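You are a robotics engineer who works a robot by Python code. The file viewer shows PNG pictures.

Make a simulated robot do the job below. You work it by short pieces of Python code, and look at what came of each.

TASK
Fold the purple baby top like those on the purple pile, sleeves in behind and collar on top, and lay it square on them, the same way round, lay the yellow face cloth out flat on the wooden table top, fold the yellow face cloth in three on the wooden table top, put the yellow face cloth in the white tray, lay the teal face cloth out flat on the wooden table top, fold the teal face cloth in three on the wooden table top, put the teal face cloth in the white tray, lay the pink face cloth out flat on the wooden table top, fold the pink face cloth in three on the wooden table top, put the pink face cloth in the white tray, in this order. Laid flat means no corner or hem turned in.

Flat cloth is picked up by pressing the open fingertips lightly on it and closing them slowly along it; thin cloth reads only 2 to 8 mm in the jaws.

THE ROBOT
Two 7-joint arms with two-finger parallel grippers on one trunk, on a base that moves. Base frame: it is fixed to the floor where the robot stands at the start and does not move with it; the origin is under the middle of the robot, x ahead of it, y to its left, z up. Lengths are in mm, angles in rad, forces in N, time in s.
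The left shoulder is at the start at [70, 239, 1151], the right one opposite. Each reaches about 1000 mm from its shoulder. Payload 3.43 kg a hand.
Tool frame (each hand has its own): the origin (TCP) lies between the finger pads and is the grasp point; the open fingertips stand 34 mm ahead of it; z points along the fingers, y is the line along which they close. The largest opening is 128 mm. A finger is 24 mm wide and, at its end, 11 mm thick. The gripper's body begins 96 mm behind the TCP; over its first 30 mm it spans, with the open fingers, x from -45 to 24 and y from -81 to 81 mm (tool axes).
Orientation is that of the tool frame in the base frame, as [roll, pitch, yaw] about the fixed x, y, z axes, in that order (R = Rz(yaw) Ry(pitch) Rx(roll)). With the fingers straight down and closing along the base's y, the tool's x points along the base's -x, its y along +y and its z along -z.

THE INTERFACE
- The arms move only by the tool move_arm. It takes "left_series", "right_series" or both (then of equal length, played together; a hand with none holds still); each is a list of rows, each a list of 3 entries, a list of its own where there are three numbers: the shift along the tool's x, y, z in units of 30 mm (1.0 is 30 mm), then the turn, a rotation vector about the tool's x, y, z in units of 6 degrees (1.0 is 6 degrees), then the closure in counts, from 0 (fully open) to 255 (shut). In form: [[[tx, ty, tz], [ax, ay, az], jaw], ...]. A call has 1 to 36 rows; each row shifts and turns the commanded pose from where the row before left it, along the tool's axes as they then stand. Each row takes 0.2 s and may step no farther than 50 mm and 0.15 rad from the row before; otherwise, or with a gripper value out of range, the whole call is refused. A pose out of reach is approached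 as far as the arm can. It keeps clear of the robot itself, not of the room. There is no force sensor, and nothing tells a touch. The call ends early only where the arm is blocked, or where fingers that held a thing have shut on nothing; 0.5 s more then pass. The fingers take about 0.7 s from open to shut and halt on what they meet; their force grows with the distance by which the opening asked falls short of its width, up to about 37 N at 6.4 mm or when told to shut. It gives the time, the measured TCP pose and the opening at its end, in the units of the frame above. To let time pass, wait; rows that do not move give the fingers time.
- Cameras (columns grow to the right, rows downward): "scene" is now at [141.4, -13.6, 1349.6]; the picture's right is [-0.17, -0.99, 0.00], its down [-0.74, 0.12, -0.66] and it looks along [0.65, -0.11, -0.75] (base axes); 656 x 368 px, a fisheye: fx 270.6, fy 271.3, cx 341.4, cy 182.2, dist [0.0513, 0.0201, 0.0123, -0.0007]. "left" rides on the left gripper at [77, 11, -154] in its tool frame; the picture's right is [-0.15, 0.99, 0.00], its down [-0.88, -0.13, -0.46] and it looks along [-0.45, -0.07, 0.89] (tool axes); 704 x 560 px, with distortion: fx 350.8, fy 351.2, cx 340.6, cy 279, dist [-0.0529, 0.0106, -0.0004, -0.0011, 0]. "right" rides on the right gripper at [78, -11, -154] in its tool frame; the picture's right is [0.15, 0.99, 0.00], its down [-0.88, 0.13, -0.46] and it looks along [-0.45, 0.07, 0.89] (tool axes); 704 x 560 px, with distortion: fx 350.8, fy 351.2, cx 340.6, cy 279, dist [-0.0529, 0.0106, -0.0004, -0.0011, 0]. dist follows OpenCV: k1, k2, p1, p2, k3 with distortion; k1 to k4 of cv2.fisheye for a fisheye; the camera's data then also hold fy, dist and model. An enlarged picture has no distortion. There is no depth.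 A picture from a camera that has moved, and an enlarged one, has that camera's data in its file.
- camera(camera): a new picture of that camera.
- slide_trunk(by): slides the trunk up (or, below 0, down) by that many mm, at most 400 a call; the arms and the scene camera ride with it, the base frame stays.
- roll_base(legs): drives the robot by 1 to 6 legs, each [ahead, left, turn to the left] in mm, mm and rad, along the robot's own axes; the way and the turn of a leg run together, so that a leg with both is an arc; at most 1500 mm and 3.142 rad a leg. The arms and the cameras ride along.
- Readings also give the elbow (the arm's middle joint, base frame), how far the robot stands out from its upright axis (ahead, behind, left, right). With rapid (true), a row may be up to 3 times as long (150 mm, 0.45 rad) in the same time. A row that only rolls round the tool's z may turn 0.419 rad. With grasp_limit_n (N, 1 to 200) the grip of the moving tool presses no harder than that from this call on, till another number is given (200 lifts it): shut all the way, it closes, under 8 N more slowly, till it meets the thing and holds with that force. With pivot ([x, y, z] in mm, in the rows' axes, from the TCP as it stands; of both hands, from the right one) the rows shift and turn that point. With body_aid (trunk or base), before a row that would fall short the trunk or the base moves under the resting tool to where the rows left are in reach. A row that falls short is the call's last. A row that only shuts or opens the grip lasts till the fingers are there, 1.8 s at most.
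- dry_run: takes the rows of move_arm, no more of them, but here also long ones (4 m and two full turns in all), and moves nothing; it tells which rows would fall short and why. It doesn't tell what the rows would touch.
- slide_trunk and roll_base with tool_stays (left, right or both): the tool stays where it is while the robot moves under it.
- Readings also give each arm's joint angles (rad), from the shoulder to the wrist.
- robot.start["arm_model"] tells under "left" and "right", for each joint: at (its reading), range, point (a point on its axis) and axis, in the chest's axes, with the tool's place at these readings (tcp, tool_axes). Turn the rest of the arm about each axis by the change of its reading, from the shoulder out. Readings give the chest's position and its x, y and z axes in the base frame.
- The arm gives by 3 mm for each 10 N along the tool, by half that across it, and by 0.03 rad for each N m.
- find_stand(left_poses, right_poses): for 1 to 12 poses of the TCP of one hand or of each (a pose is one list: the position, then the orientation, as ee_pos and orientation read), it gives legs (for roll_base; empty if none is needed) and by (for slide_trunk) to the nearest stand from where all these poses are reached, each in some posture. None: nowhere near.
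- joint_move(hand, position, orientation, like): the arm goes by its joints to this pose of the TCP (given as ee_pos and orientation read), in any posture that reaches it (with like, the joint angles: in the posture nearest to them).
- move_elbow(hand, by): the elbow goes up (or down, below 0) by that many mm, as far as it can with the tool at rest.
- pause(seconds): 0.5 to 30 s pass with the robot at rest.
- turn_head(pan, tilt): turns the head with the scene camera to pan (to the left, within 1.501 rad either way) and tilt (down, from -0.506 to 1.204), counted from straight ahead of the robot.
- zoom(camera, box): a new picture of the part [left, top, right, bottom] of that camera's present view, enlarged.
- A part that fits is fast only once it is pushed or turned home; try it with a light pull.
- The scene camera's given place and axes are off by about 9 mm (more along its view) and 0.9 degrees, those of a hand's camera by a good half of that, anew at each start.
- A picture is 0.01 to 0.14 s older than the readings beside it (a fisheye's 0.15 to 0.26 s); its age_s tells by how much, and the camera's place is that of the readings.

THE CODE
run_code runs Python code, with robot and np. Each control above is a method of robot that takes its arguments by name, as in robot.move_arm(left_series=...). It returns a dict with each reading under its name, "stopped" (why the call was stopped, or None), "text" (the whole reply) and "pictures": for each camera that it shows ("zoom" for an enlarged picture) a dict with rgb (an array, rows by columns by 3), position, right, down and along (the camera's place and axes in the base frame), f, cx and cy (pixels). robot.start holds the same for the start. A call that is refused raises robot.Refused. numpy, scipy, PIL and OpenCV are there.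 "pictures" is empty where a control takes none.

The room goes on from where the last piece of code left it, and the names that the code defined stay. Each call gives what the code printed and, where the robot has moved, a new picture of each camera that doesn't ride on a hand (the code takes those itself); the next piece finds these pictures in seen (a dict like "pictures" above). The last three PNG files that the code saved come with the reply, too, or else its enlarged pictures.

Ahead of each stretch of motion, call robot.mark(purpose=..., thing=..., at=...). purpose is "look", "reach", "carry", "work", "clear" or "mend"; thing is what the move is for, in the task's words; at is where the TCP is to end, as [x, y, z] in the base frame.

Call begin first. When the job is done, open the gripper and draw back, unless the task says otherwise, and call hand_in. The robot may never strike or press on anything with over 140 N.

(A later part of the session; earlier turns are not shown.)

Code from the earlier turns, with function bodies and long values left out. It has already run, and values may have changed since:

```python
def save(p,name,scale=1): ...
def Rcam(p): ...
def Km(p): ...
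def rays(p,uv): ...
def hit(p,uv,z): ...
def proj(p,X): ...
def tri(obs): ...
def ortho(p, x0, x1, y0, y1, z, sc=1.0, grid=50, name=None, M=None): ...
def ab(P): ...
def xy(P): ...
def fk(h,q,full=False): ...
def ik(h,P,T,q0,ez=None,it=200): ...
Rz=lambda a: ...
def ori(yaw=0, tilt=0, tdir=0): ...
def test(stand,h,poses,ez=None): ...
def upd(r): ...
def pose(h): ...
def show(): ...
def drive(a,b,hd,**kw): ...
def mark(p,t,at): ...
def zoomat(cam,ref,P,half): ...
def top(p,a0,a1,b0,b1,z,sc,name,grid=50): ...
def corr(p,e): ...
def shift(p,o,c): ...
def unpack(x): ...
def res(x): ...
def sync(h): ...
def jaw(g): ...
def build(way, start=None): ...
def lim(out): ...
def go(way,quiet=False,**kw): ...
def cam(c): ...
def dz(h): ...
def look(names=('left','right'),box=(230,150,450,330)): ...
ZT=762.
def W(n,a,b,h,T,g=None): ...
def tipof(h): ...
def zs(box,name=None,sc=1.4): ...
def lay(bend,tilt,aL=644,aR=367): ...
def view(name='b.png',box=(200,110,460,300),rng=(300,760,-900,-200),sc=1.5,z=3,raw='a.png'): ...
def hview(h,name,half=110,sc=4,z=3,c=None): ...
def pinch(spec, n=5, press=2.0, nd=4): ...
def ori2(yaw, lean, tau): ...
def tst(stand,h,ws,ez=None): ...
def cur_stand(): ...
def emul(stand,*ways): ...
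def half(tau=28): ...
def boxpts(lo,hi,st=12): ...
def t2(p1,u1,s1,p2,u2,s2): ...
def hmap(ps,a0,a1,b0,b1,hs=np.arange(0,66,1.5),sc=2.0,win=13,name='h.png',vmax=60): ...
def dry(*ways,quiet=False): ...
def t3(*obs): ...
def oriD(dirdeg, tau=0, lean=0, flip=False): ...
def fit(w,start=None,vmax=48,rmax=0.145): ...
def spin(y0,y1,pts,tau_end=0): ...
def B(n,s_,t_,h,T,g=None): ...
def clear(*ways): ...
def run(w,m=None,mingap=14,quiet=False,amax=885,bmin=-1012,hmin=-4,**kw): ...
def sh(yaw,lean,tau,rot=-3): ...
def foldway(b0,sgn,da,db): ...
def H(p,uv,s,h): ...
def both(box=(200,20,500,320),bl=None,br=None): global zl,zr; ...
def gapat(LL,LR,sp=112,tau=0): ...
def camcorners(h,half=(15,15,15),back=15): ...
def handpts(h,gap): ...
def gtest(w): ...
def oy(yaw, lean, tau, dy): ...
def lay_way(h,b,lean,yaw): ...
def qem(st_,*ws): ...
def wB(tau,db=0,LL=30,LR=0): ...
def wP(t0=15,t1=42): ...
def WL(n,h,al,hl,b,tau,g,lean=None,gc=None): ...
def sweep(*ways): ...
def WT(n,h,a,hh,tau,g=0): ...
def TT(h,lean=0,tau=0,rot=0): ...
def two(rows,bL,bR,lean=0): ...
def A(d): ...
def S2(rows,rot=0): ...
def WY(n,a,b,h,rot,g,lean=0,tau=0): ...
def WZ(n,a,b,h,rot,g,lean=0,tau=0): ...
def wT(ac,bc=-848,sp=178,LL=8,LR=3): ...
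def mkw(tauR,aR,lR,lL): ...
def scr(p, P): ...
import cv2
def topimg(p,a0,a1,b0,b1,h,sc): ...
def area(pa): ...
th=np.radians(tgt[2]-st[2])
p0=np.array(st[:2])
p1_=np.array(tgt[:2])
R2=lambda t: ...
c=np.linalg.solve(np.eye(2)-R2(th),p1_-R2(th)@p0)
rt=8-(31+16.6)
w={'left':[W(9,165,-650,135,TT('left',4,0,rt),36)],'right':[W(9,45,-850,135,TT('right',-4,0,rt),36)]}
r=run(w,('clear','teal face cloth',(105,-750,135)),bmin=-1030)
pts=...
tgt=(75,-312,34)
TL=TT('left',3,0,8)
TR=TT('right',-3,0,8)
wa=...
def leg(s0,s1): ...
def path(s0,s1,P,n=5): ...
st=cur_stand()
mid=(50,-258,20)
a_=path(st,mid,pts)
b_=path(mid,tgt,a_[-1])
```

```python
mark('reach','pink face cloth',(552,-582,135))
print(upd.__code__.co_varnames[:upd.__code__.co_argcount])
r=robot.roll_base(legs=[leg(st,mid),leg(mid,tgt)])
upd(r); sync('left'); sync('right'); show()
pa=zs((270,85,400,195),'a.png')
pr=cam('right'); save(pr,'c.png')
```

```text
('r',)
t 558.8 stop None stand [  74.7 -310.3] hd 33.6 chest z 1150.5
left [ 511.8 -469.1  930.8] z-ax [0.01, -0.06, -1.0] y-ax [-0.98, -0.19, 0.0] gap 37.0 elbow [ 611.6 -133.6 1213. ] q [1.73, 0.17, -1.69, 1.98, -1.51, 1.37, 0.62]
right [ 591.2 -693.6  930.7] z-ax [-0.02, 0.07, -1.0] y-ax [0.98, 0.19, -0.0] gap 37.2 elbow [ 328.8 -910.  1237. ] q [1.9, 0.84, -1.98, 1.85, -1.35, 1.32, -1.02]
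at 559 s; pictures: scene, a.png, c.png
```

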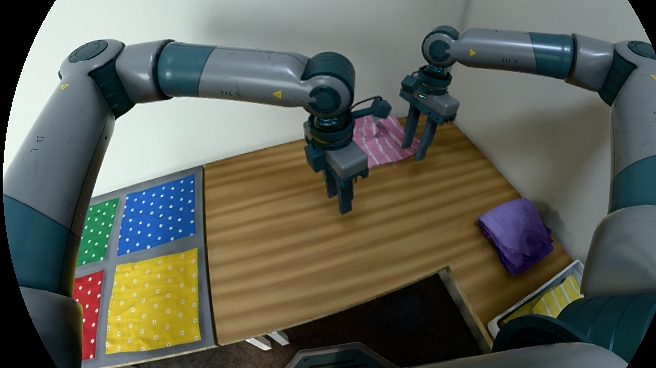

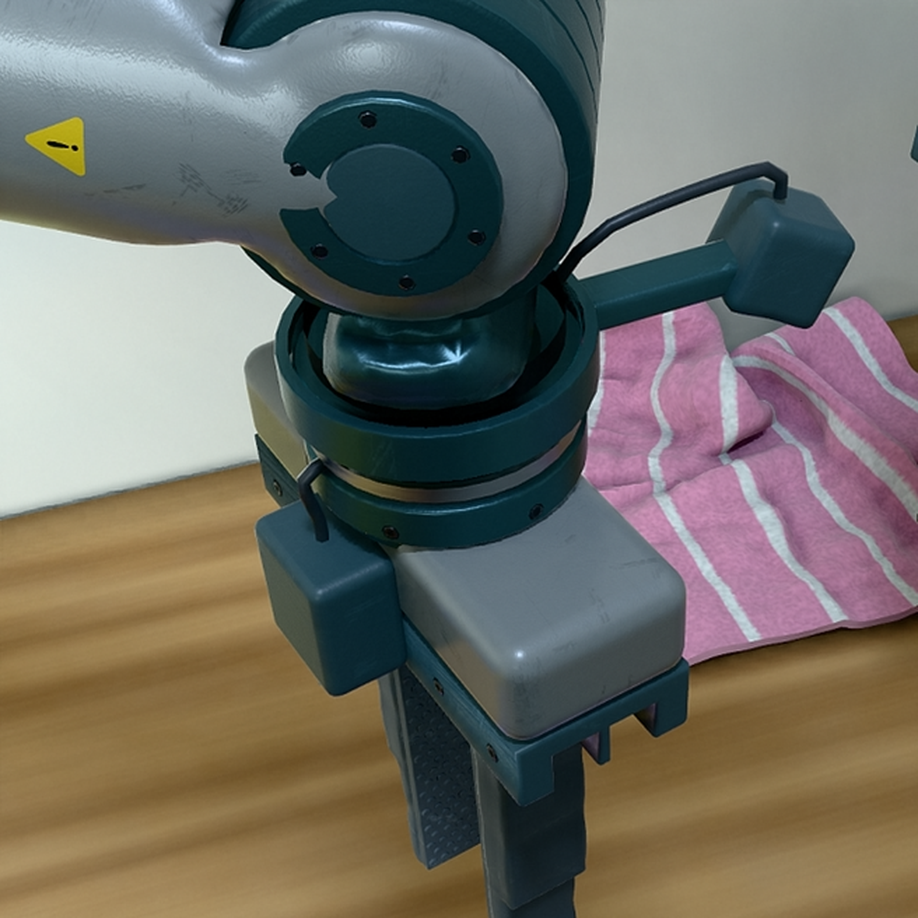

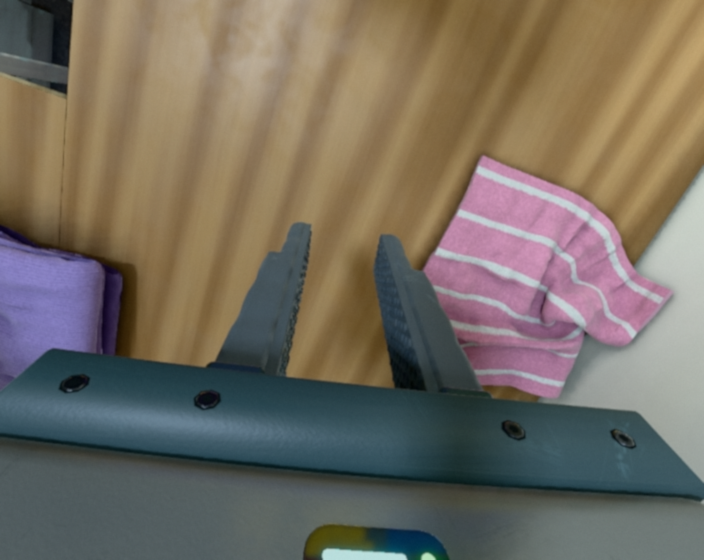

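```python
TL=TT('left',3,0,4); TR=TT('right',-3,0,10)
w={'left':[W(9,708,-627,85,TL,36)],'right':[W(9,745,-852,85,TR,36)]}
r=run(w,('reach','pink face cloth',(726,-740,85)))
if r is not None:
    pl=cam('left'); pr=cam('right')
    top(pl,650,900,-900,-570,ZT+3,2.7,'b.png',20)
    top(pr,650,900,-900,-570,ZT+3,2.7,'c.png',20)
    pa=zs((330,85,450,195),'a.png')
```

```text
hand gap min 38 at row 9; max a 834, min b -922, min h 84.4
dry (x1): every row is in reach
t 561.2 stop None stand [  74.7 -310.4] hd 33.6 chest z 1151.0
left [ 707.7 -625.2  881.2] z-ax [0.0, -0.05, -1.0] y-ax [-1.0, -0.07, 0.0] gap 37.0 elbow [ 562.1 -303.3 1147. ] q [1.57, -0.25, -1.69, 0.8, -1.47, 1.43, -0.26]
right [ 745.  -854.3  882.2] z-ax [-0.01, 0.05, -1.0] y-ax [0.99, 0.17, -0.0] gap 37.2 elbow [ 409.4 -852.1 1178. ] q [1.68, 0.62, -1.94, 0.92, -1.26, 1.39, -1.7]
  dev left [-0.1  0.1  0.2] rot 0.004 gap 37.0
  dev right [-0.3 -0.6  1.2] rot 0.005 gap 37.2
at 561 s; pictures: scene, b.png, c.png, a.png
```

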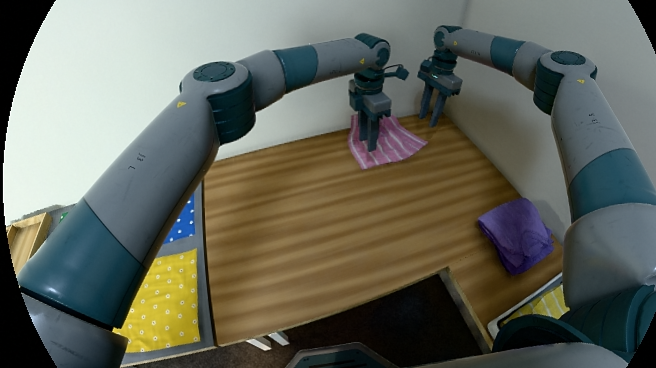

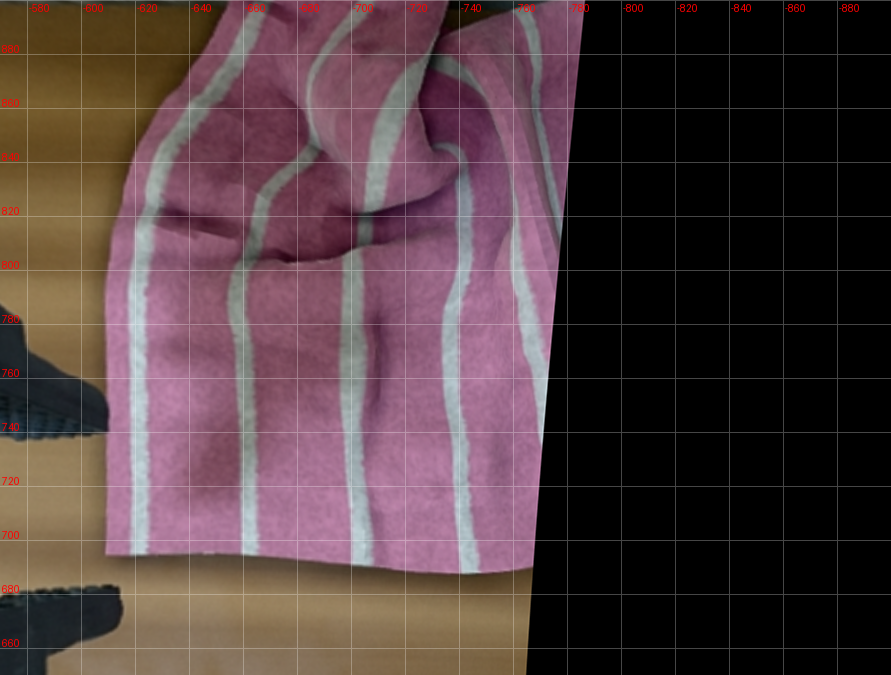

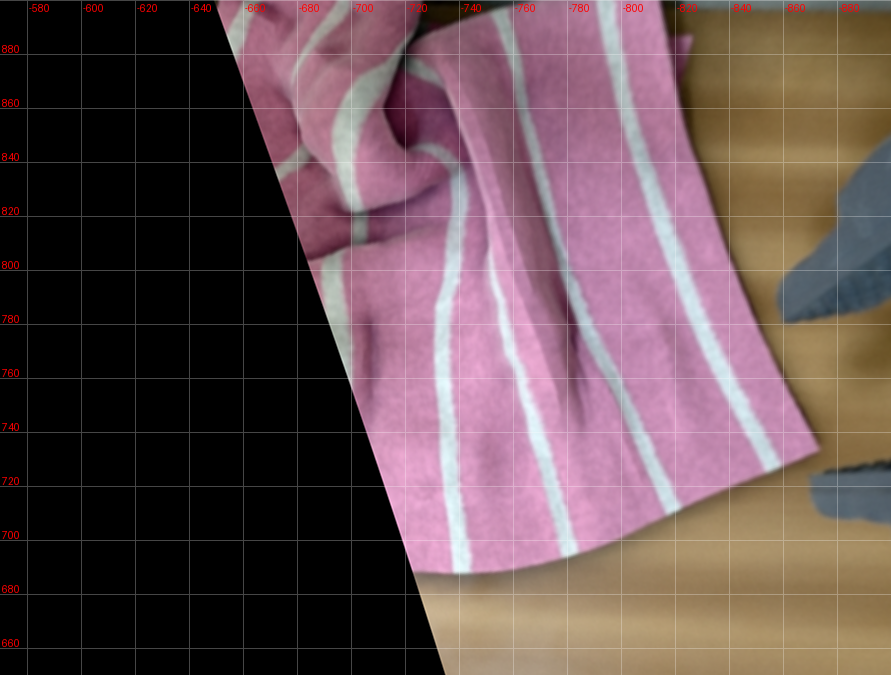

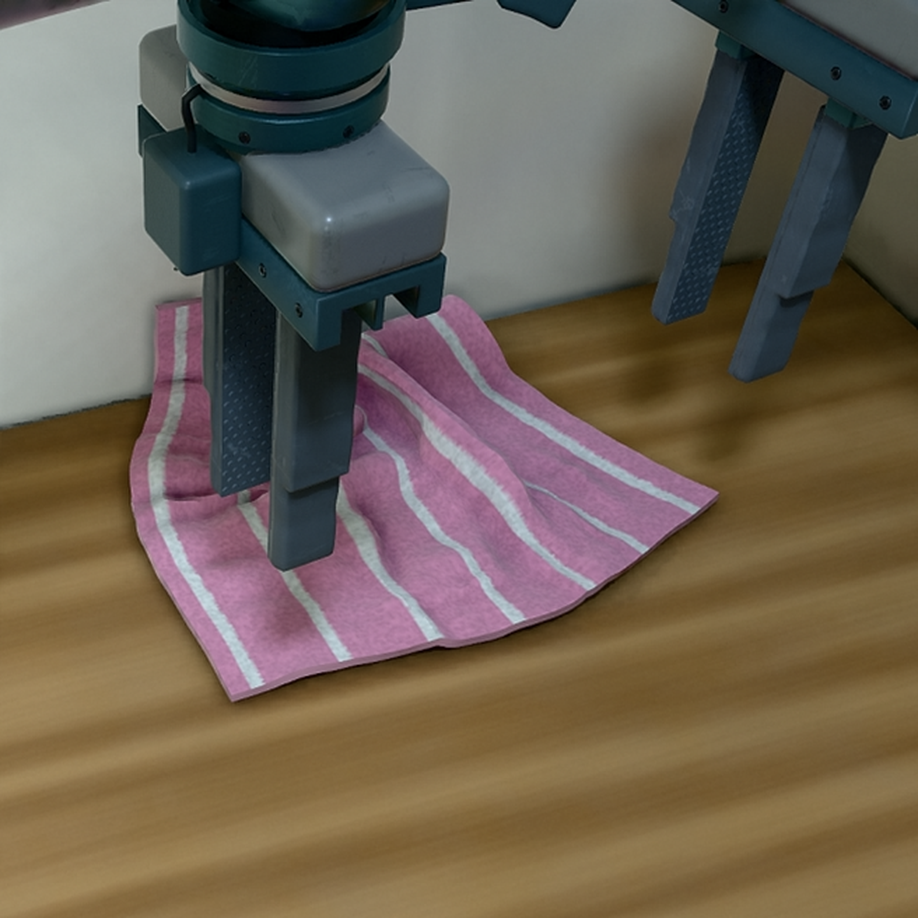

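```python
TL=TT('left',2,0,0); TR=TT('right',-2,0,22)
w1={'left':[W(3,719,-625,30,TL,36),W(2,720,-624.5,8,TL,36),W(2,720,-624.5,-0.3,TL,36),W(1,720,-624.5,-0.3,TL,36),W(6,722,-624.5,-0.3,TL,0)],
    'right':[W(3,750,-851,30,TR,36),W(2,751,-850.5,8,TR,36),W(2,751,-850.5,-0.3,TR,36),W(1,751,-850.5,-0.3,TR,36),W(6,753,-849.7,-0.3,TR,0)]}
TL0=TT('left',2,0,0); TR0=TT('right',-2,0,0)
w2={'left':[W(2,714,-618,40,TL,0),W(5,690,-525,170,TL0,0),W(5,720,-390,278,TL0,0)],
    'right':[W(2,742,-848,40,TT('right',-2,0,17),0),W(5,700,-761,170,TT('right',-2,0,4),0),W(5,720,-628,278,TR0,0)]}
print(dry(w1,w2))
r=run(w1,('reach','pink face cloth',(737,-737,0)))
```

```text
dry (x1): every row is in reach
True
hand gap min 35 at row 14; max a 847, min b -929, min h -0.7
dry (x1): every row is in reach
t 566.3 stop None stand [  74.7 -310.5] hd 33.6 chest z 1151.0
left [ 721.9 -624.4  797.4] z-ax [-0.0, -0.03, -1.0] y-ax [-1.0, 0.0, 0.0] gap 3.7 elbow [ 538.1 -333.  1094. ] q [1.44, -0.33, -1.74, 0.56, -1.52, 1.36, -0.48]
right [ 753.6 -851.1  797.6] z-ax [-0.01, 0.03, -1.0] y-ax [0.93, 0.37, 0.0] gap 3.7 elbow [ 426.4 -832.3 1126. ] q [1.53, 0.56, -1.92, 0.81, -1.31, 1.29, -1.94]
  dev left [-0.1 -1.1  1.7] rot 0.004 gap 3.7
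  dev right [ 0.1 -0.3  1.9] rot 0.002 gap 3.7
at 566 s; pictures: scene
```

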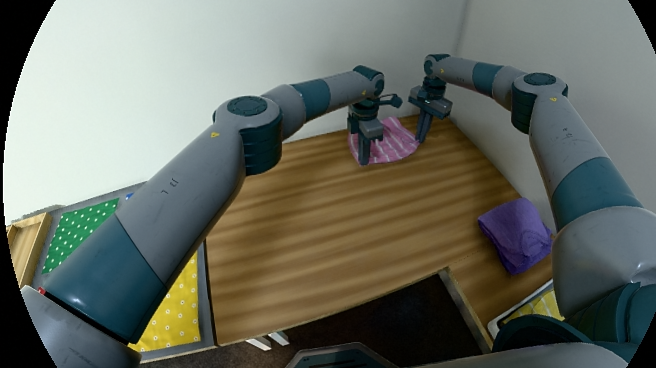

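```python
r=run(w2,('carry','pink face cloth',(720,-509,278)))
if r is not None:
    pa=zs((255,55,415,215),'a.png')
    pl=cam('left'); pr=cam('right'); save(pl,'b.png'); save(pr,'c.png')
```

```text
hand gap min 35 at row 0; max a 847, min b -928, min h -0.7
dry (x1): every row is in reach
t 569.4 stop None stand [  74.7 -310.5] hd 33.6 chest z 1150.0
left [ 719.7 -388.6 1074.1] z-ax [-0.0, -0.03, -1.0] y-ax [-1.0, 0.0, 0.0] gap 3.7 elbow [ 601.   -63.6 1267. ] q [1.86, 0.33, -1.58, 1.44, -1.31, 1.65, -0.25]
right [ 720.2 -628.4 1074.9] z-ax [0.0, 0.03, -1.0] y-ax [1.0, -0.0, 0.0] gap 3.5 elbow [ 417.9 -796.9 1307.1] q [2.0, 0.48, -1.89, 1.33, -1.15, 1.54, -0.98]
  dev left [-0.3  0.2  0.1] rot 0.004 gap 3.7
  dev right [0.2 0.8 0.9] rot 0.005 gap 3.5
at 570 s; pictures: scene, a.png, b.png, c.png
```

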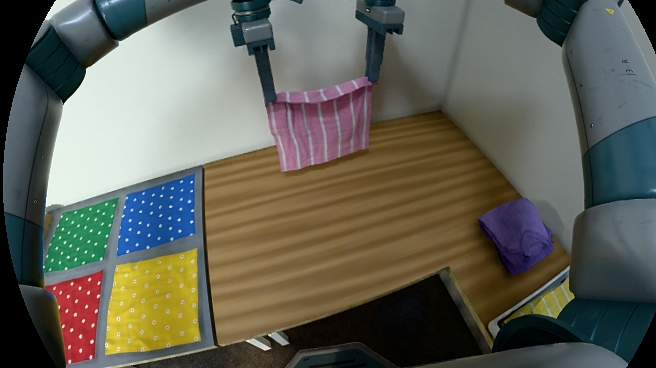

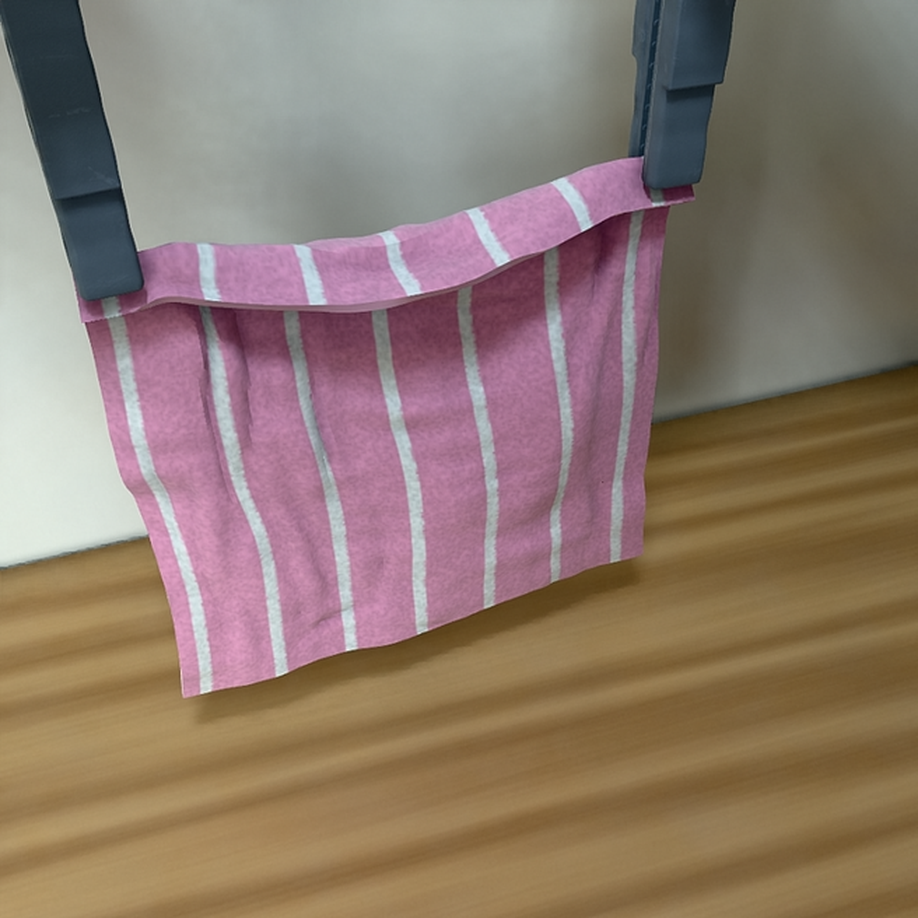

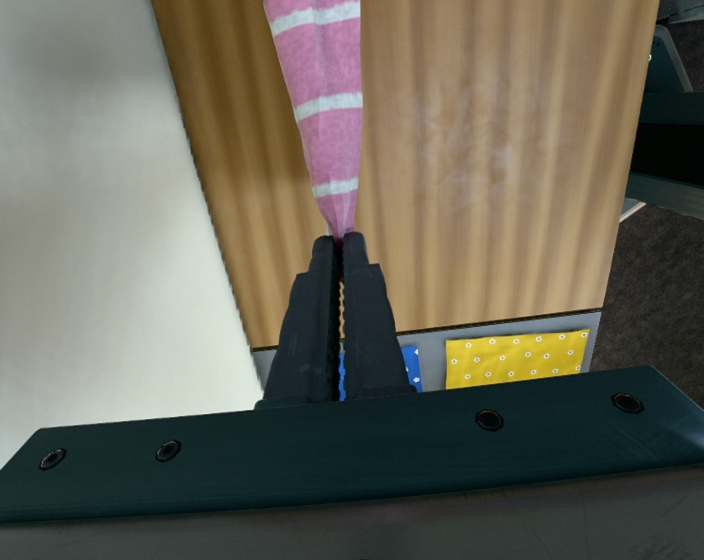

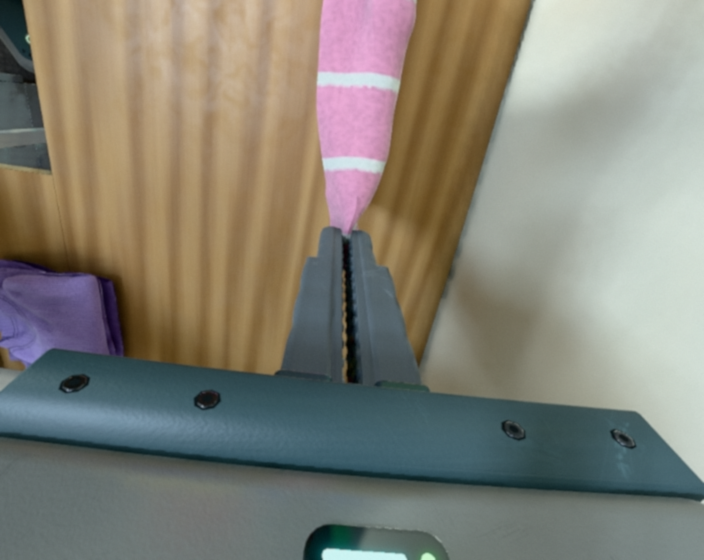

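```python
seq=[(2,698,240,-3),(3,612,170,-10),(3,527,95,-16),(2,478,44,-16),(2,461,14,-10),(2,455,4,0)]
w={'left':[W(n,a,-389,h,TT('left',2,t,0),0) for n,a,h,t in seq]+[W(1,455,-389,0.6,TL0,0),W(5,441,-387.5,0.6,TL0,32),W(1,441,-387.5,0.6,TL0,32),W(2,441,-387,28,TL0,32),W(7,640,-405,105,TT('left',4,0,0),36)],
   'right':[W(n,a,-629,h,TT('right',-2,t,0),0) for n,a,h,t in seq]+[W(1,455,-629,0.6,TR0,0),W(5,441,-630.5,0.6,TR0,32),W(1,441,-630.5,0.6,TR0,32),W(2,441,-631,28,TR0,32),W(7,640,-620,105,TT('right',-4,0,0),36)]}
wA={k:v[:6] for k,v in w.items()}; wB={k:v[6:] for k,v in w.items()}
r=run(wA,('carry','pink face cloth',(455,-509,4)))
if r is not None:
    pa=zs((260,125,430,295),'a.png')
    pl=cam('left'); pr=cam('right'); save(pl,'b.png'); save(pr,'c.png')
```

```text
hand gap min 40 at row 0; max a 801, min b -694, min h 3.6
dry (x1): every row is in reach
t 576.2 stop None stand [  74.7 -310.5] hd 33.6 chest z 1148.0
left [ 454.5 -388.2  800.4] z-ax [-0.0, -0.03, -1.0] y-ax [-1.0, 0.0, 0.0] gap 3.5 elbow [ 617.3  -92.6 1113. ] q [1.51, 0.26, -1.86, 2.23, -1.83, 1.34, 0.62]
right [ 454.2 -629.9  800.7] z-ax [-0.0, 0.03, -1.0] y-ax [1.0, -0.0, -0.0] gap 3.5 elbow [ 330.2 -918.5 1182. ] q [1.74, 0.85, -2.16, 2.31, -1.8, 1.12, -0.3]
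  dev left [-0.5 -0.4  0.4] rot 0.004 gap 3.5
  dev right [-0.8  0.3  0.7] rot 0.002 gap 3.5
at 576 s; pictures: scene, a.png, b.png, c.png
```

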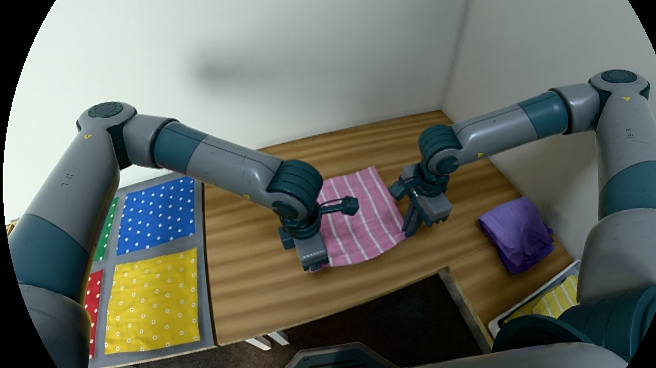

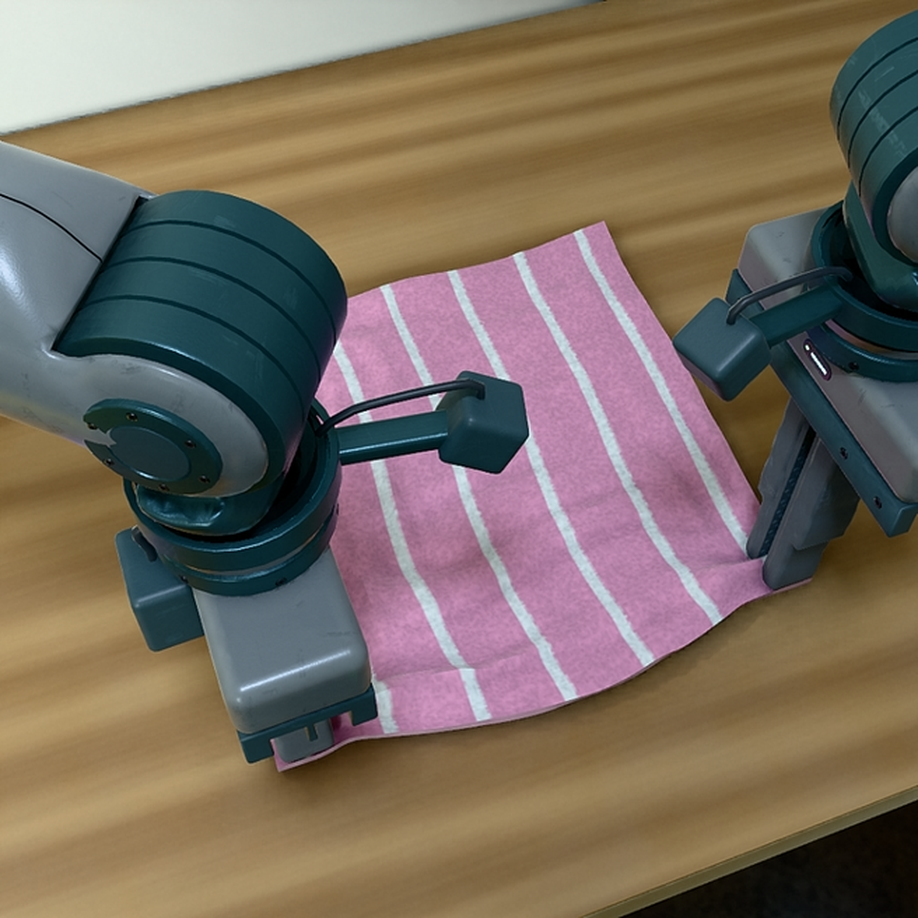

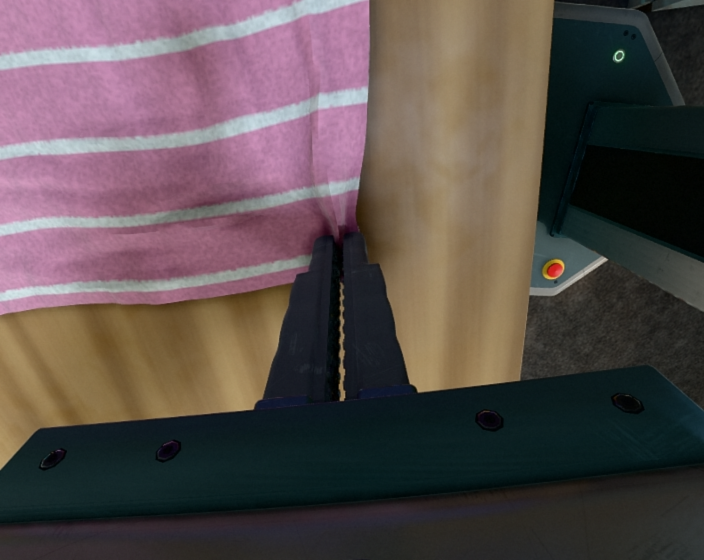

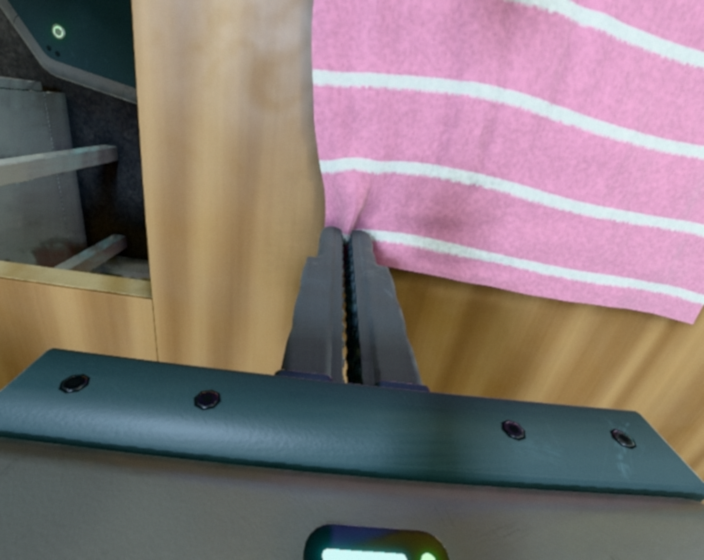

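```python
wB={'left':[W(1,455,-389,0.4,TL0,0),W(5,441,-387.5,0.4,TL0,32),W(1,441,-387.5,0.4,TL0,32),W(2,441,-387,28,TL0,32),W(7,605,-400,105,TT('left',5,0,0),36)],
    'right':[W(1,455,-629,0.4,TR0,0),W(5,441,-630.5,0.4,TR0,32),W(1,441,-630.5,0.4,TR0,32),W(2,443,-630,28,TR0,32),W(7,605,-618,105,TT('right',-5,0,0),36)]}
r=run(wB,('clear','pink face cloth',(605,-509,105)))
def area(pa,box=(380,730,-680,-340)):
    t=topimg(pa,*box,3,2).astype(int)
    m=((t[...,2]>t[...,1]-8)&(t[...,0]>110)).astype('u1')
    m=cv2.morphologyEx(m,cv2.MORPH_CLOSE,np.ones((7,7),'u1'))
    n,lab,st_,_=cv2.connectedComponentsWithStats(m); k=1+np.argmax(st_[1:,4]); print('area',st_[k,4]/4,st_[k,4]/4/270**2)
if r is not None:
    robot.pause(seconds=1.0)
    pa=zs((260,125,430,295),'a.png')
    pl=cam('left'); pr=cam('right')
    area(pa)
    top(pl,380,730,-690,-330,ZT+3,2.5,'b.png',20)
    top(pr,380,730,-690,-330,ZT+3,2.5,'c.png',20)
```

```text
hand gap min 42 at row 0; max a 686, min b -700, min h -0.0
dry (x1): every row is in reach
t 580.0 stop None stand [  74.7 -310.5] hd 33.6 chest z 1150.1
left [ 604.2 -396.5  901.4] z-ax [-0.01, -0.09, -1.0] y-ax [-1.0, 0.0, 0.01] gap 35.2 elbow [ 614.5  -38.9 1179. ] q [1.65, 0.39, -1.7, 1.91, -1.54, 1.36, 0.14]
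right [ 604.4 -620.3  901.5] z-ax [-0.0, 0.08, -1.0] y-ax [1.0, 0.0, -0.0] gap 35.2 elbow [ 376.2 -872.6 1236. ] q [1.86, 0.7, -2.01, 1.87, -1.38, 1.2, -0.68]
  dev left [-0.8  0.6  0.5] rot 0.006 gap 35.2
  dev right [-0.6  0.7  0.6] rot 0.004 gap 35.2
area 72129.5 0.9894307270233196
at 581 s; pictures: scene, a.png, b.png, c.png
```

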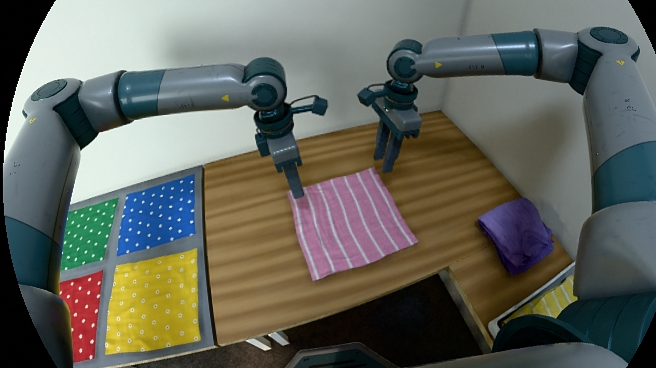

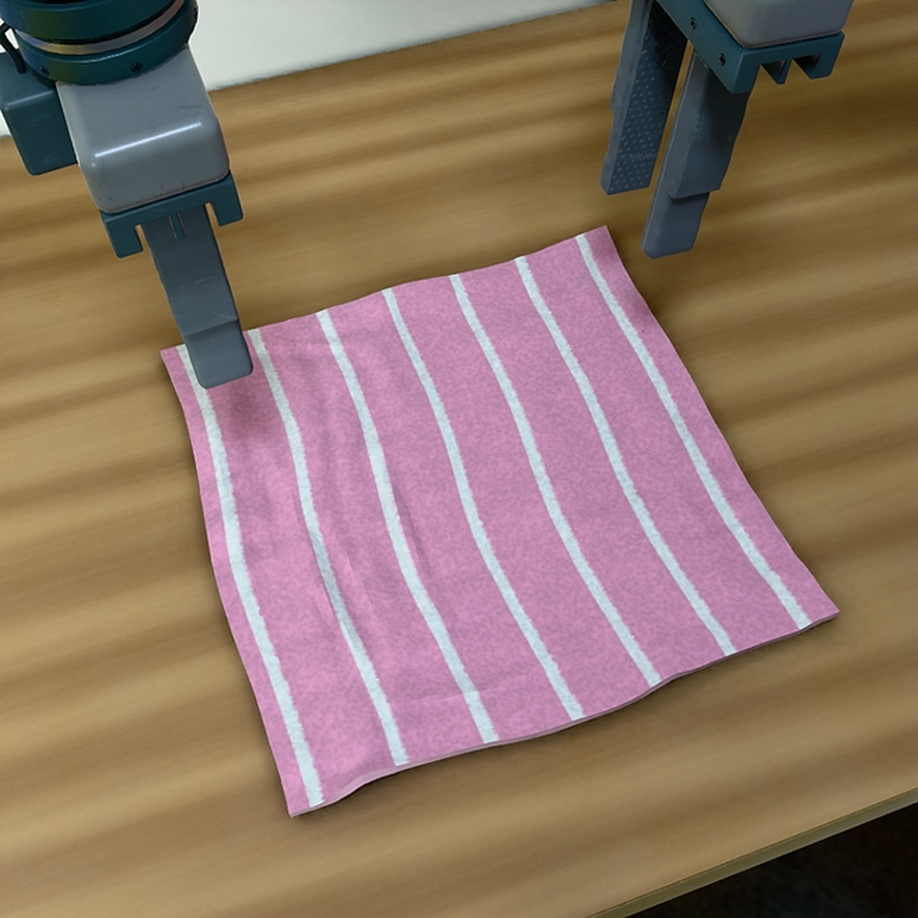

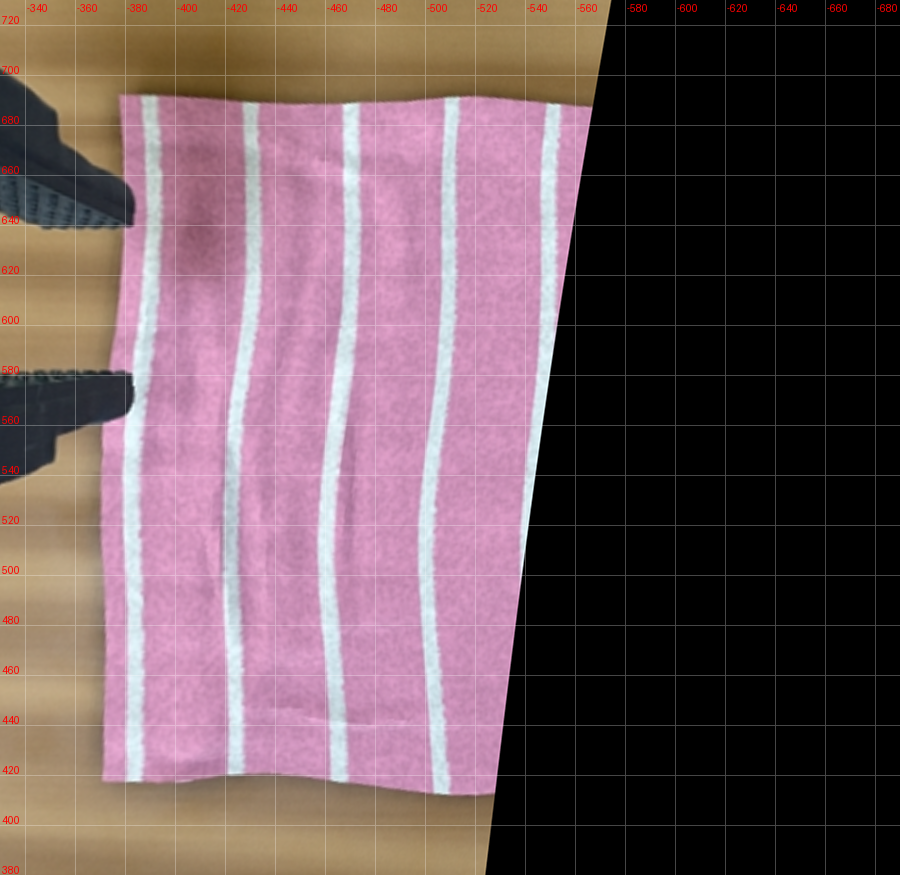

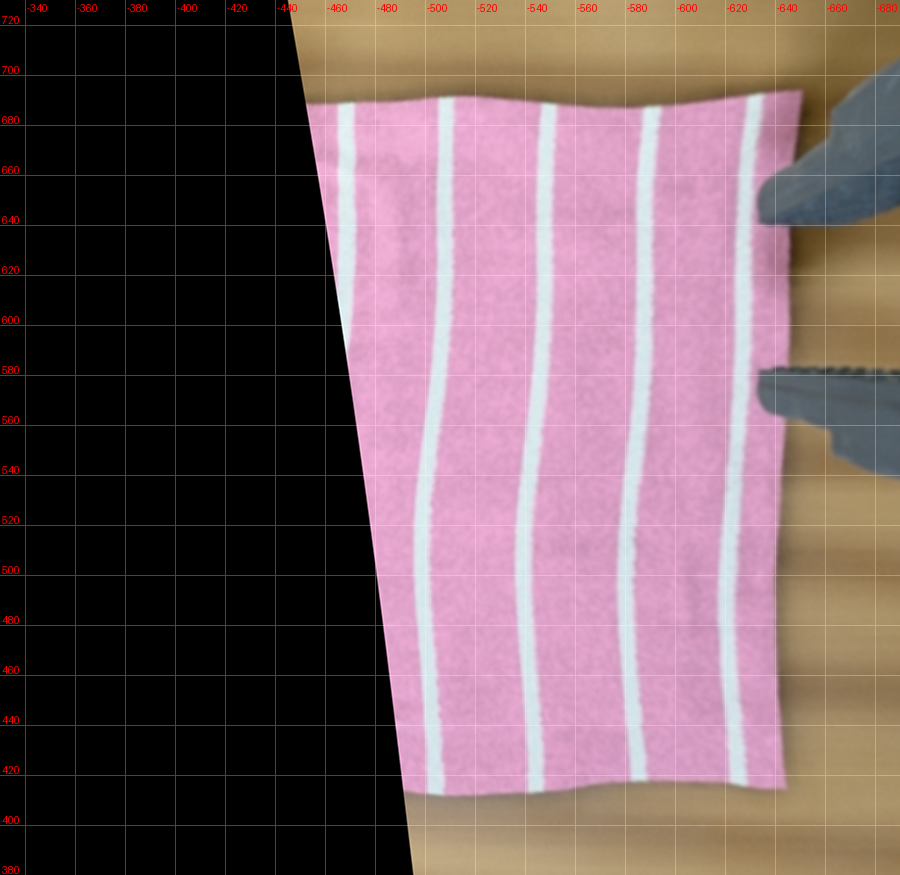

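```python
TL=TT('left',4,0,0); TR=TT('right',-4,0,0)
w1={'left':[W(3,606,-410,32,TL,36),W(2,606,-411,8,TL,36),W(2,606,-411,0.0,TL,36),W(1,606,-411,0.0,TL,36),W(6,592,-411,0.0,TL,0)],
    'right':[W(3,606,-614,32,TR,36),W(2,606,-613,8,TR,36),W(2,606,-613,0.0,TR,36),W(1,606,-613,0.0,TR,36),W(6,592,-613,0.0,TR,0)]}
seq=[(2,576,38,1),(2,548,70,2),(2,519,82,3)]
w2={'left':[W(n,a,-411+d+1.5*d,h,TL,0) for n,a,h,d in seq],'right':[W(n,a,-613-d+1.5*d,h,TR,0) for n,a,h,d in seq]}
r=run(w1,('reach','pink face cloth',(592,-512,0)))
if r is not None and min(r['left_finger_gap'],r['right_finger_gap'])>2.5:
    r=run(w2,('work','pink face cloth',(519,-508,82)))
    pa=zs((275,150,430,295),'a.png')
    pl=cam('left'); pr=cam('right'); save(pl,'b.png'); save(pr,'c.png')
```

```text
hand gap min 19 at row 5; max a 687, min b -700, min h -0.8
dry (x1): every row is in reach
t 584.5 stop None stand [  74.7 -310.5] hd 33.6 chest z 1150.2
left [ 592.6 -408.4  798.1] z-ax [0.01, -0.07, -1.0] y-ax [-1.0, 0.0, -0.01] gap 5.7 elbow [ 616.6  -63.6 1118. ] q [1.51, 0.33, -1.81, 1.87, -1.73, 1.27, 0.19]
right [ 592.8 -615.3  798.1] z-ax [0.0, 0.07, -1.0] y-ax [1.0, -0.0, 0.0] gap 5.7 elbow [ 395.3 -866.2 1183. ] q [1.71, 0.66, -2.09, 1.87, -1.56, 1.06, -0.6]
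  dev left [0.6 0.2 2.2] rot 0.007 gap 5.7
  dev right [0.8 0.  2.2] rot 0.004 gap 5.7
hand gap min 19 at row 0; max a 673, min b -690, min h -0.8
dry (x1): every row is in reach
t 586.2 stop None stand [  74.7 -310.5] hd 33.6 chest z 1150.6
left [ 518.6 -401.1  878.4] z-ax [-0.0, -0.07, -1.0] y-ax [-1.0, -0.0, 0.0] gap 5.5 elbow [ 617.3  -64.3 1165. ] q [1.62, 0.33, -1.73, 2.12, -1.64, 1.36, 0.41]
right [ 518.6 -614.1  878.1] z-ax [-0.0, 0.07, -1.0] y-ax [1.0, -0.0, -0.0] gap 5.5 elbow [ 346.5 -899.4 1230. ] q [1.87, 0.79, -2.07, 2.16, -1.52, 1.16, -0.46]
  dev left [-0.4  0.1  0.5] rot 0.002 gap 5.5
  dev right [-0.4 -0.2  0.2] rot 0.002 gap 5.5
at 586 s; pictures: scene, a.png, b.png, c.png
```

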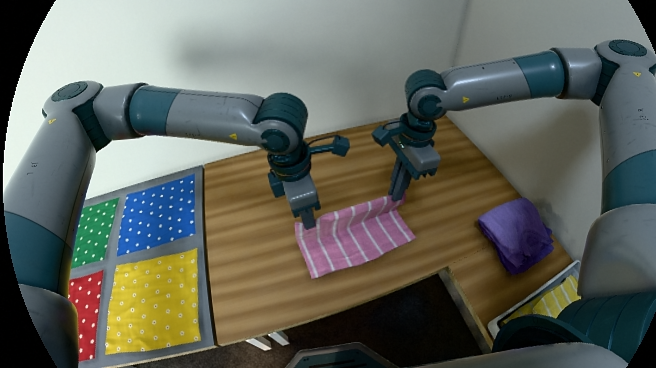

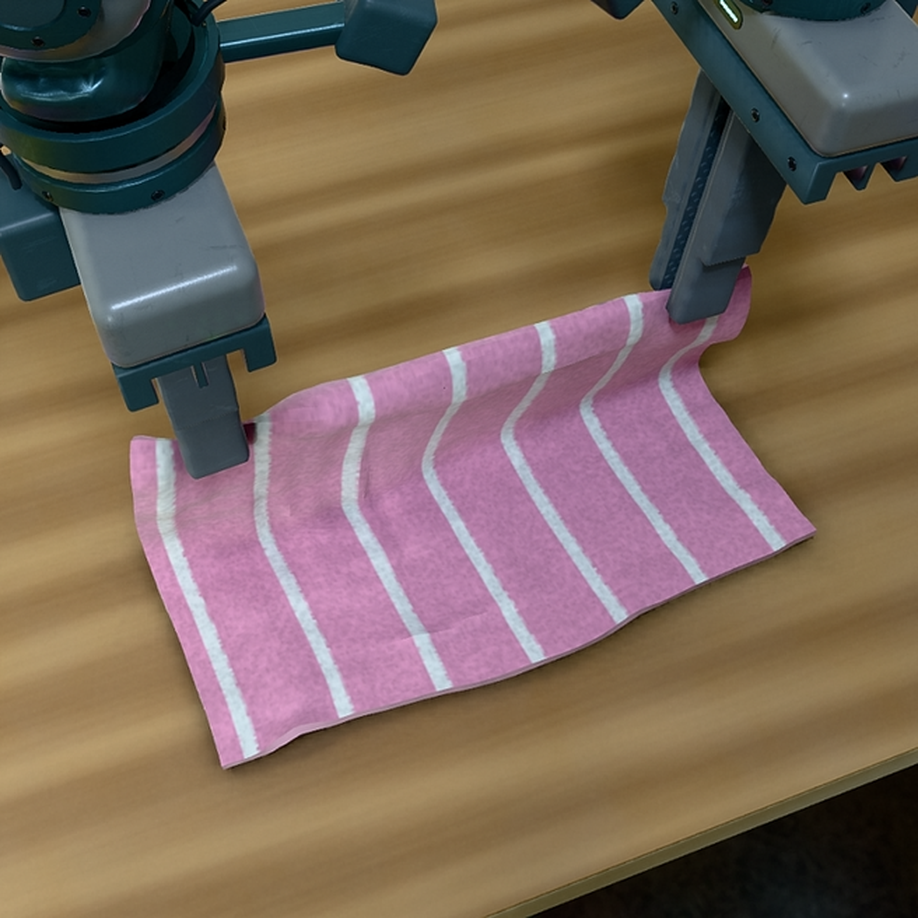

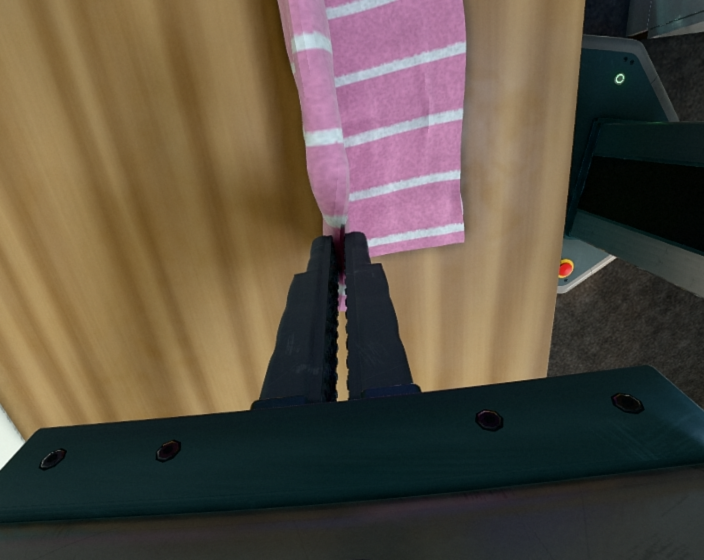

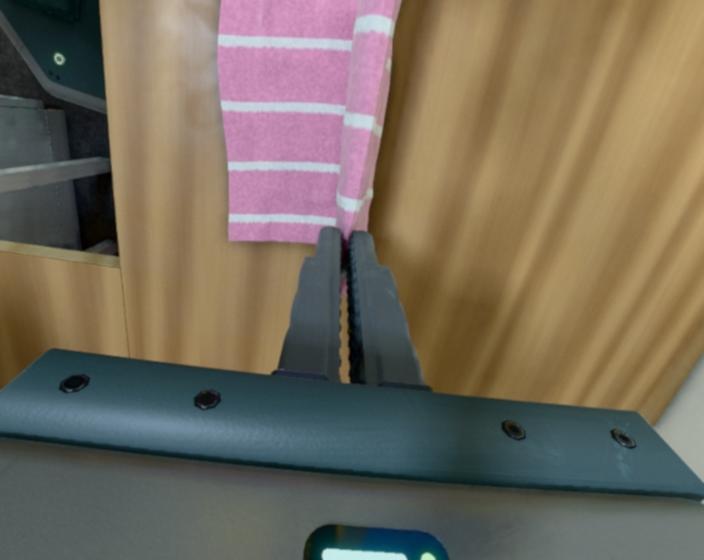

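```python
zl=robot.zoom(camera='left',box=[240,0,420,240])['pictures']['zoom']; save(zl,'b.png')
zr=robot.zoom(camera='right',box=[290,0,470,240])['pictures']['zoom']; save(zr,'c.png')
for uv in [(464,243),(461,175),(463,115),(466,47)]: print('NL',H(pl,uv,1,3))
for uv in [(229,240),(227,166),(222,106),(218,41)]: print('NR',H(pr,uv,1,3))
print('ridge back s4',t3((pl,(296,41),1),(pr,(394,25),1)),'front',t3((pl,(332,47),1),(pr,(355,24),1)))
```

```text
NL [ 423. -370.]
NL [ 425. -424.]
NL [ 422. -465.]
NL [ 419. -507.]
NR [ 431. -645.]
NR [ 428. -587.]
NR [ 423. -546.]
NR [ 420. -506.]
ridge back s4 (array([ 524.1, -504.9,   99.3]), [1.3, 1.3]) front (array([ 508.3, -503.2,   84. ]), [0.5, 0.5])
at 586 s; pictures: b.png, c.png
```

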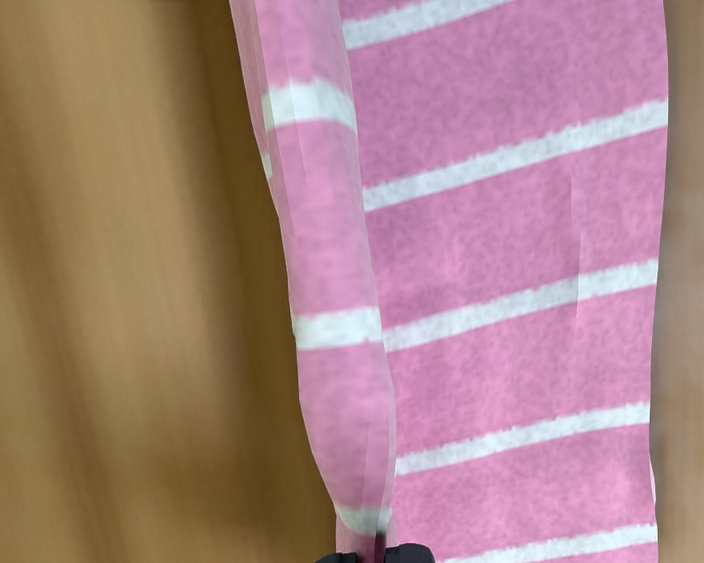

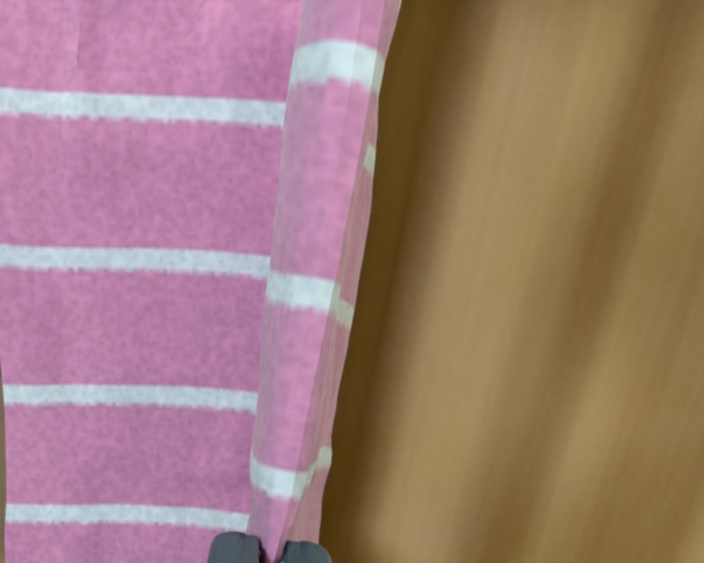

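```python
print(t3((zl,(265,165),1),(zr,(375,160),1)))
for hh in (5,20):
    print(hh,H(zr,(353,315),1,hh),H(zr,(332,457),1,hh),H(zr,(320,530),1,hh),H(zl,(337,530),1,hh),H(zl,(240,40),1,hh))
```

```text
(array([ 532.8, -506.6,   40.8]), [0.8, 0.8])
5 [ 539. -543.] [ 541. -587.] [ 541. -612.] [ 533. -402.] [ 537. -543.]
20 [ 538. -543.] [ 539. -585.] [ 539. -609.] [ 532. -405.] [ 535. -539.]
at 586 s; pictures: none, as the robot has not moved
```

```python
seq=[(2,524,70),(2,548,67),(2,574,55),(2,593,34),(2,600,14)]
w={'left':[W(n,a-2,-404,h,TL,0) for n,a,h in seq]+[W(3,616,-404,14,TL,40),W(3,630,-404,14.5,TL,40),W(2,629,-403,42,TL,40),W(5,520,-402,105,TT('left',5,0,0),33)],
   'right':[W(n,a+3,-611,h,TR,0) for n,a,h in seq]+[W(3,621,-611,14,TR,40),W(3,635,-611,14.5,TR,40),W(2,634,-612,42,TR,40),W(5,525,-612,105,TT('right',-5,0,0),33)]}
r=run(w,('work','pink face cloth',(600,-508,14)))
if r is not None:
    pa=zs((275,150,430,295),'a.png')
    pl=cam('left'); pr=cam('right')
    top(pl,400,660,-690,-330,ZT+6,2.5,'b.png',20)
    top(pr,400,660,-690,-330,ZT+6,2.5,'c.png',20)
```

```text
hand gap min 24 at row 1; max a 716, min b -694, min h 13.2
dry (x1): every row is in reach
t 591.7 stop None stand [  74.7 -310.5] hd 33.6 chest z 1150.7
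left [ 519.4 -398.4  901. ] z-ax [0.0, -0.09, -1.0] y-ax [-1.0, 0.0, -0.0] gap 32.6 elbow [ 615.2  -55.2 1182. ] q [1.66, 0.35, -1.71, 2.14, -1.6, 1.35, 0.41]
right [ 524.4 -614.6  901.6] z-ax [0.0, 0.08, -1.0] y-ax [1.0, -0.0, 0.0] gap 34.3 elbow [ 340.1 -900.1 1243. ] q [1.91, 0.8, -2.05, 2.14, -1.46, 1.18, -0.5]
  dev left [-0.6  0.7  0.1] rot 0.005 gap 32.6
  dev right [-0.6  0.3  0.7] rot 0.004 gap 34.3
at 592 s; pictures: scene, a.png, b.png, c.png
```

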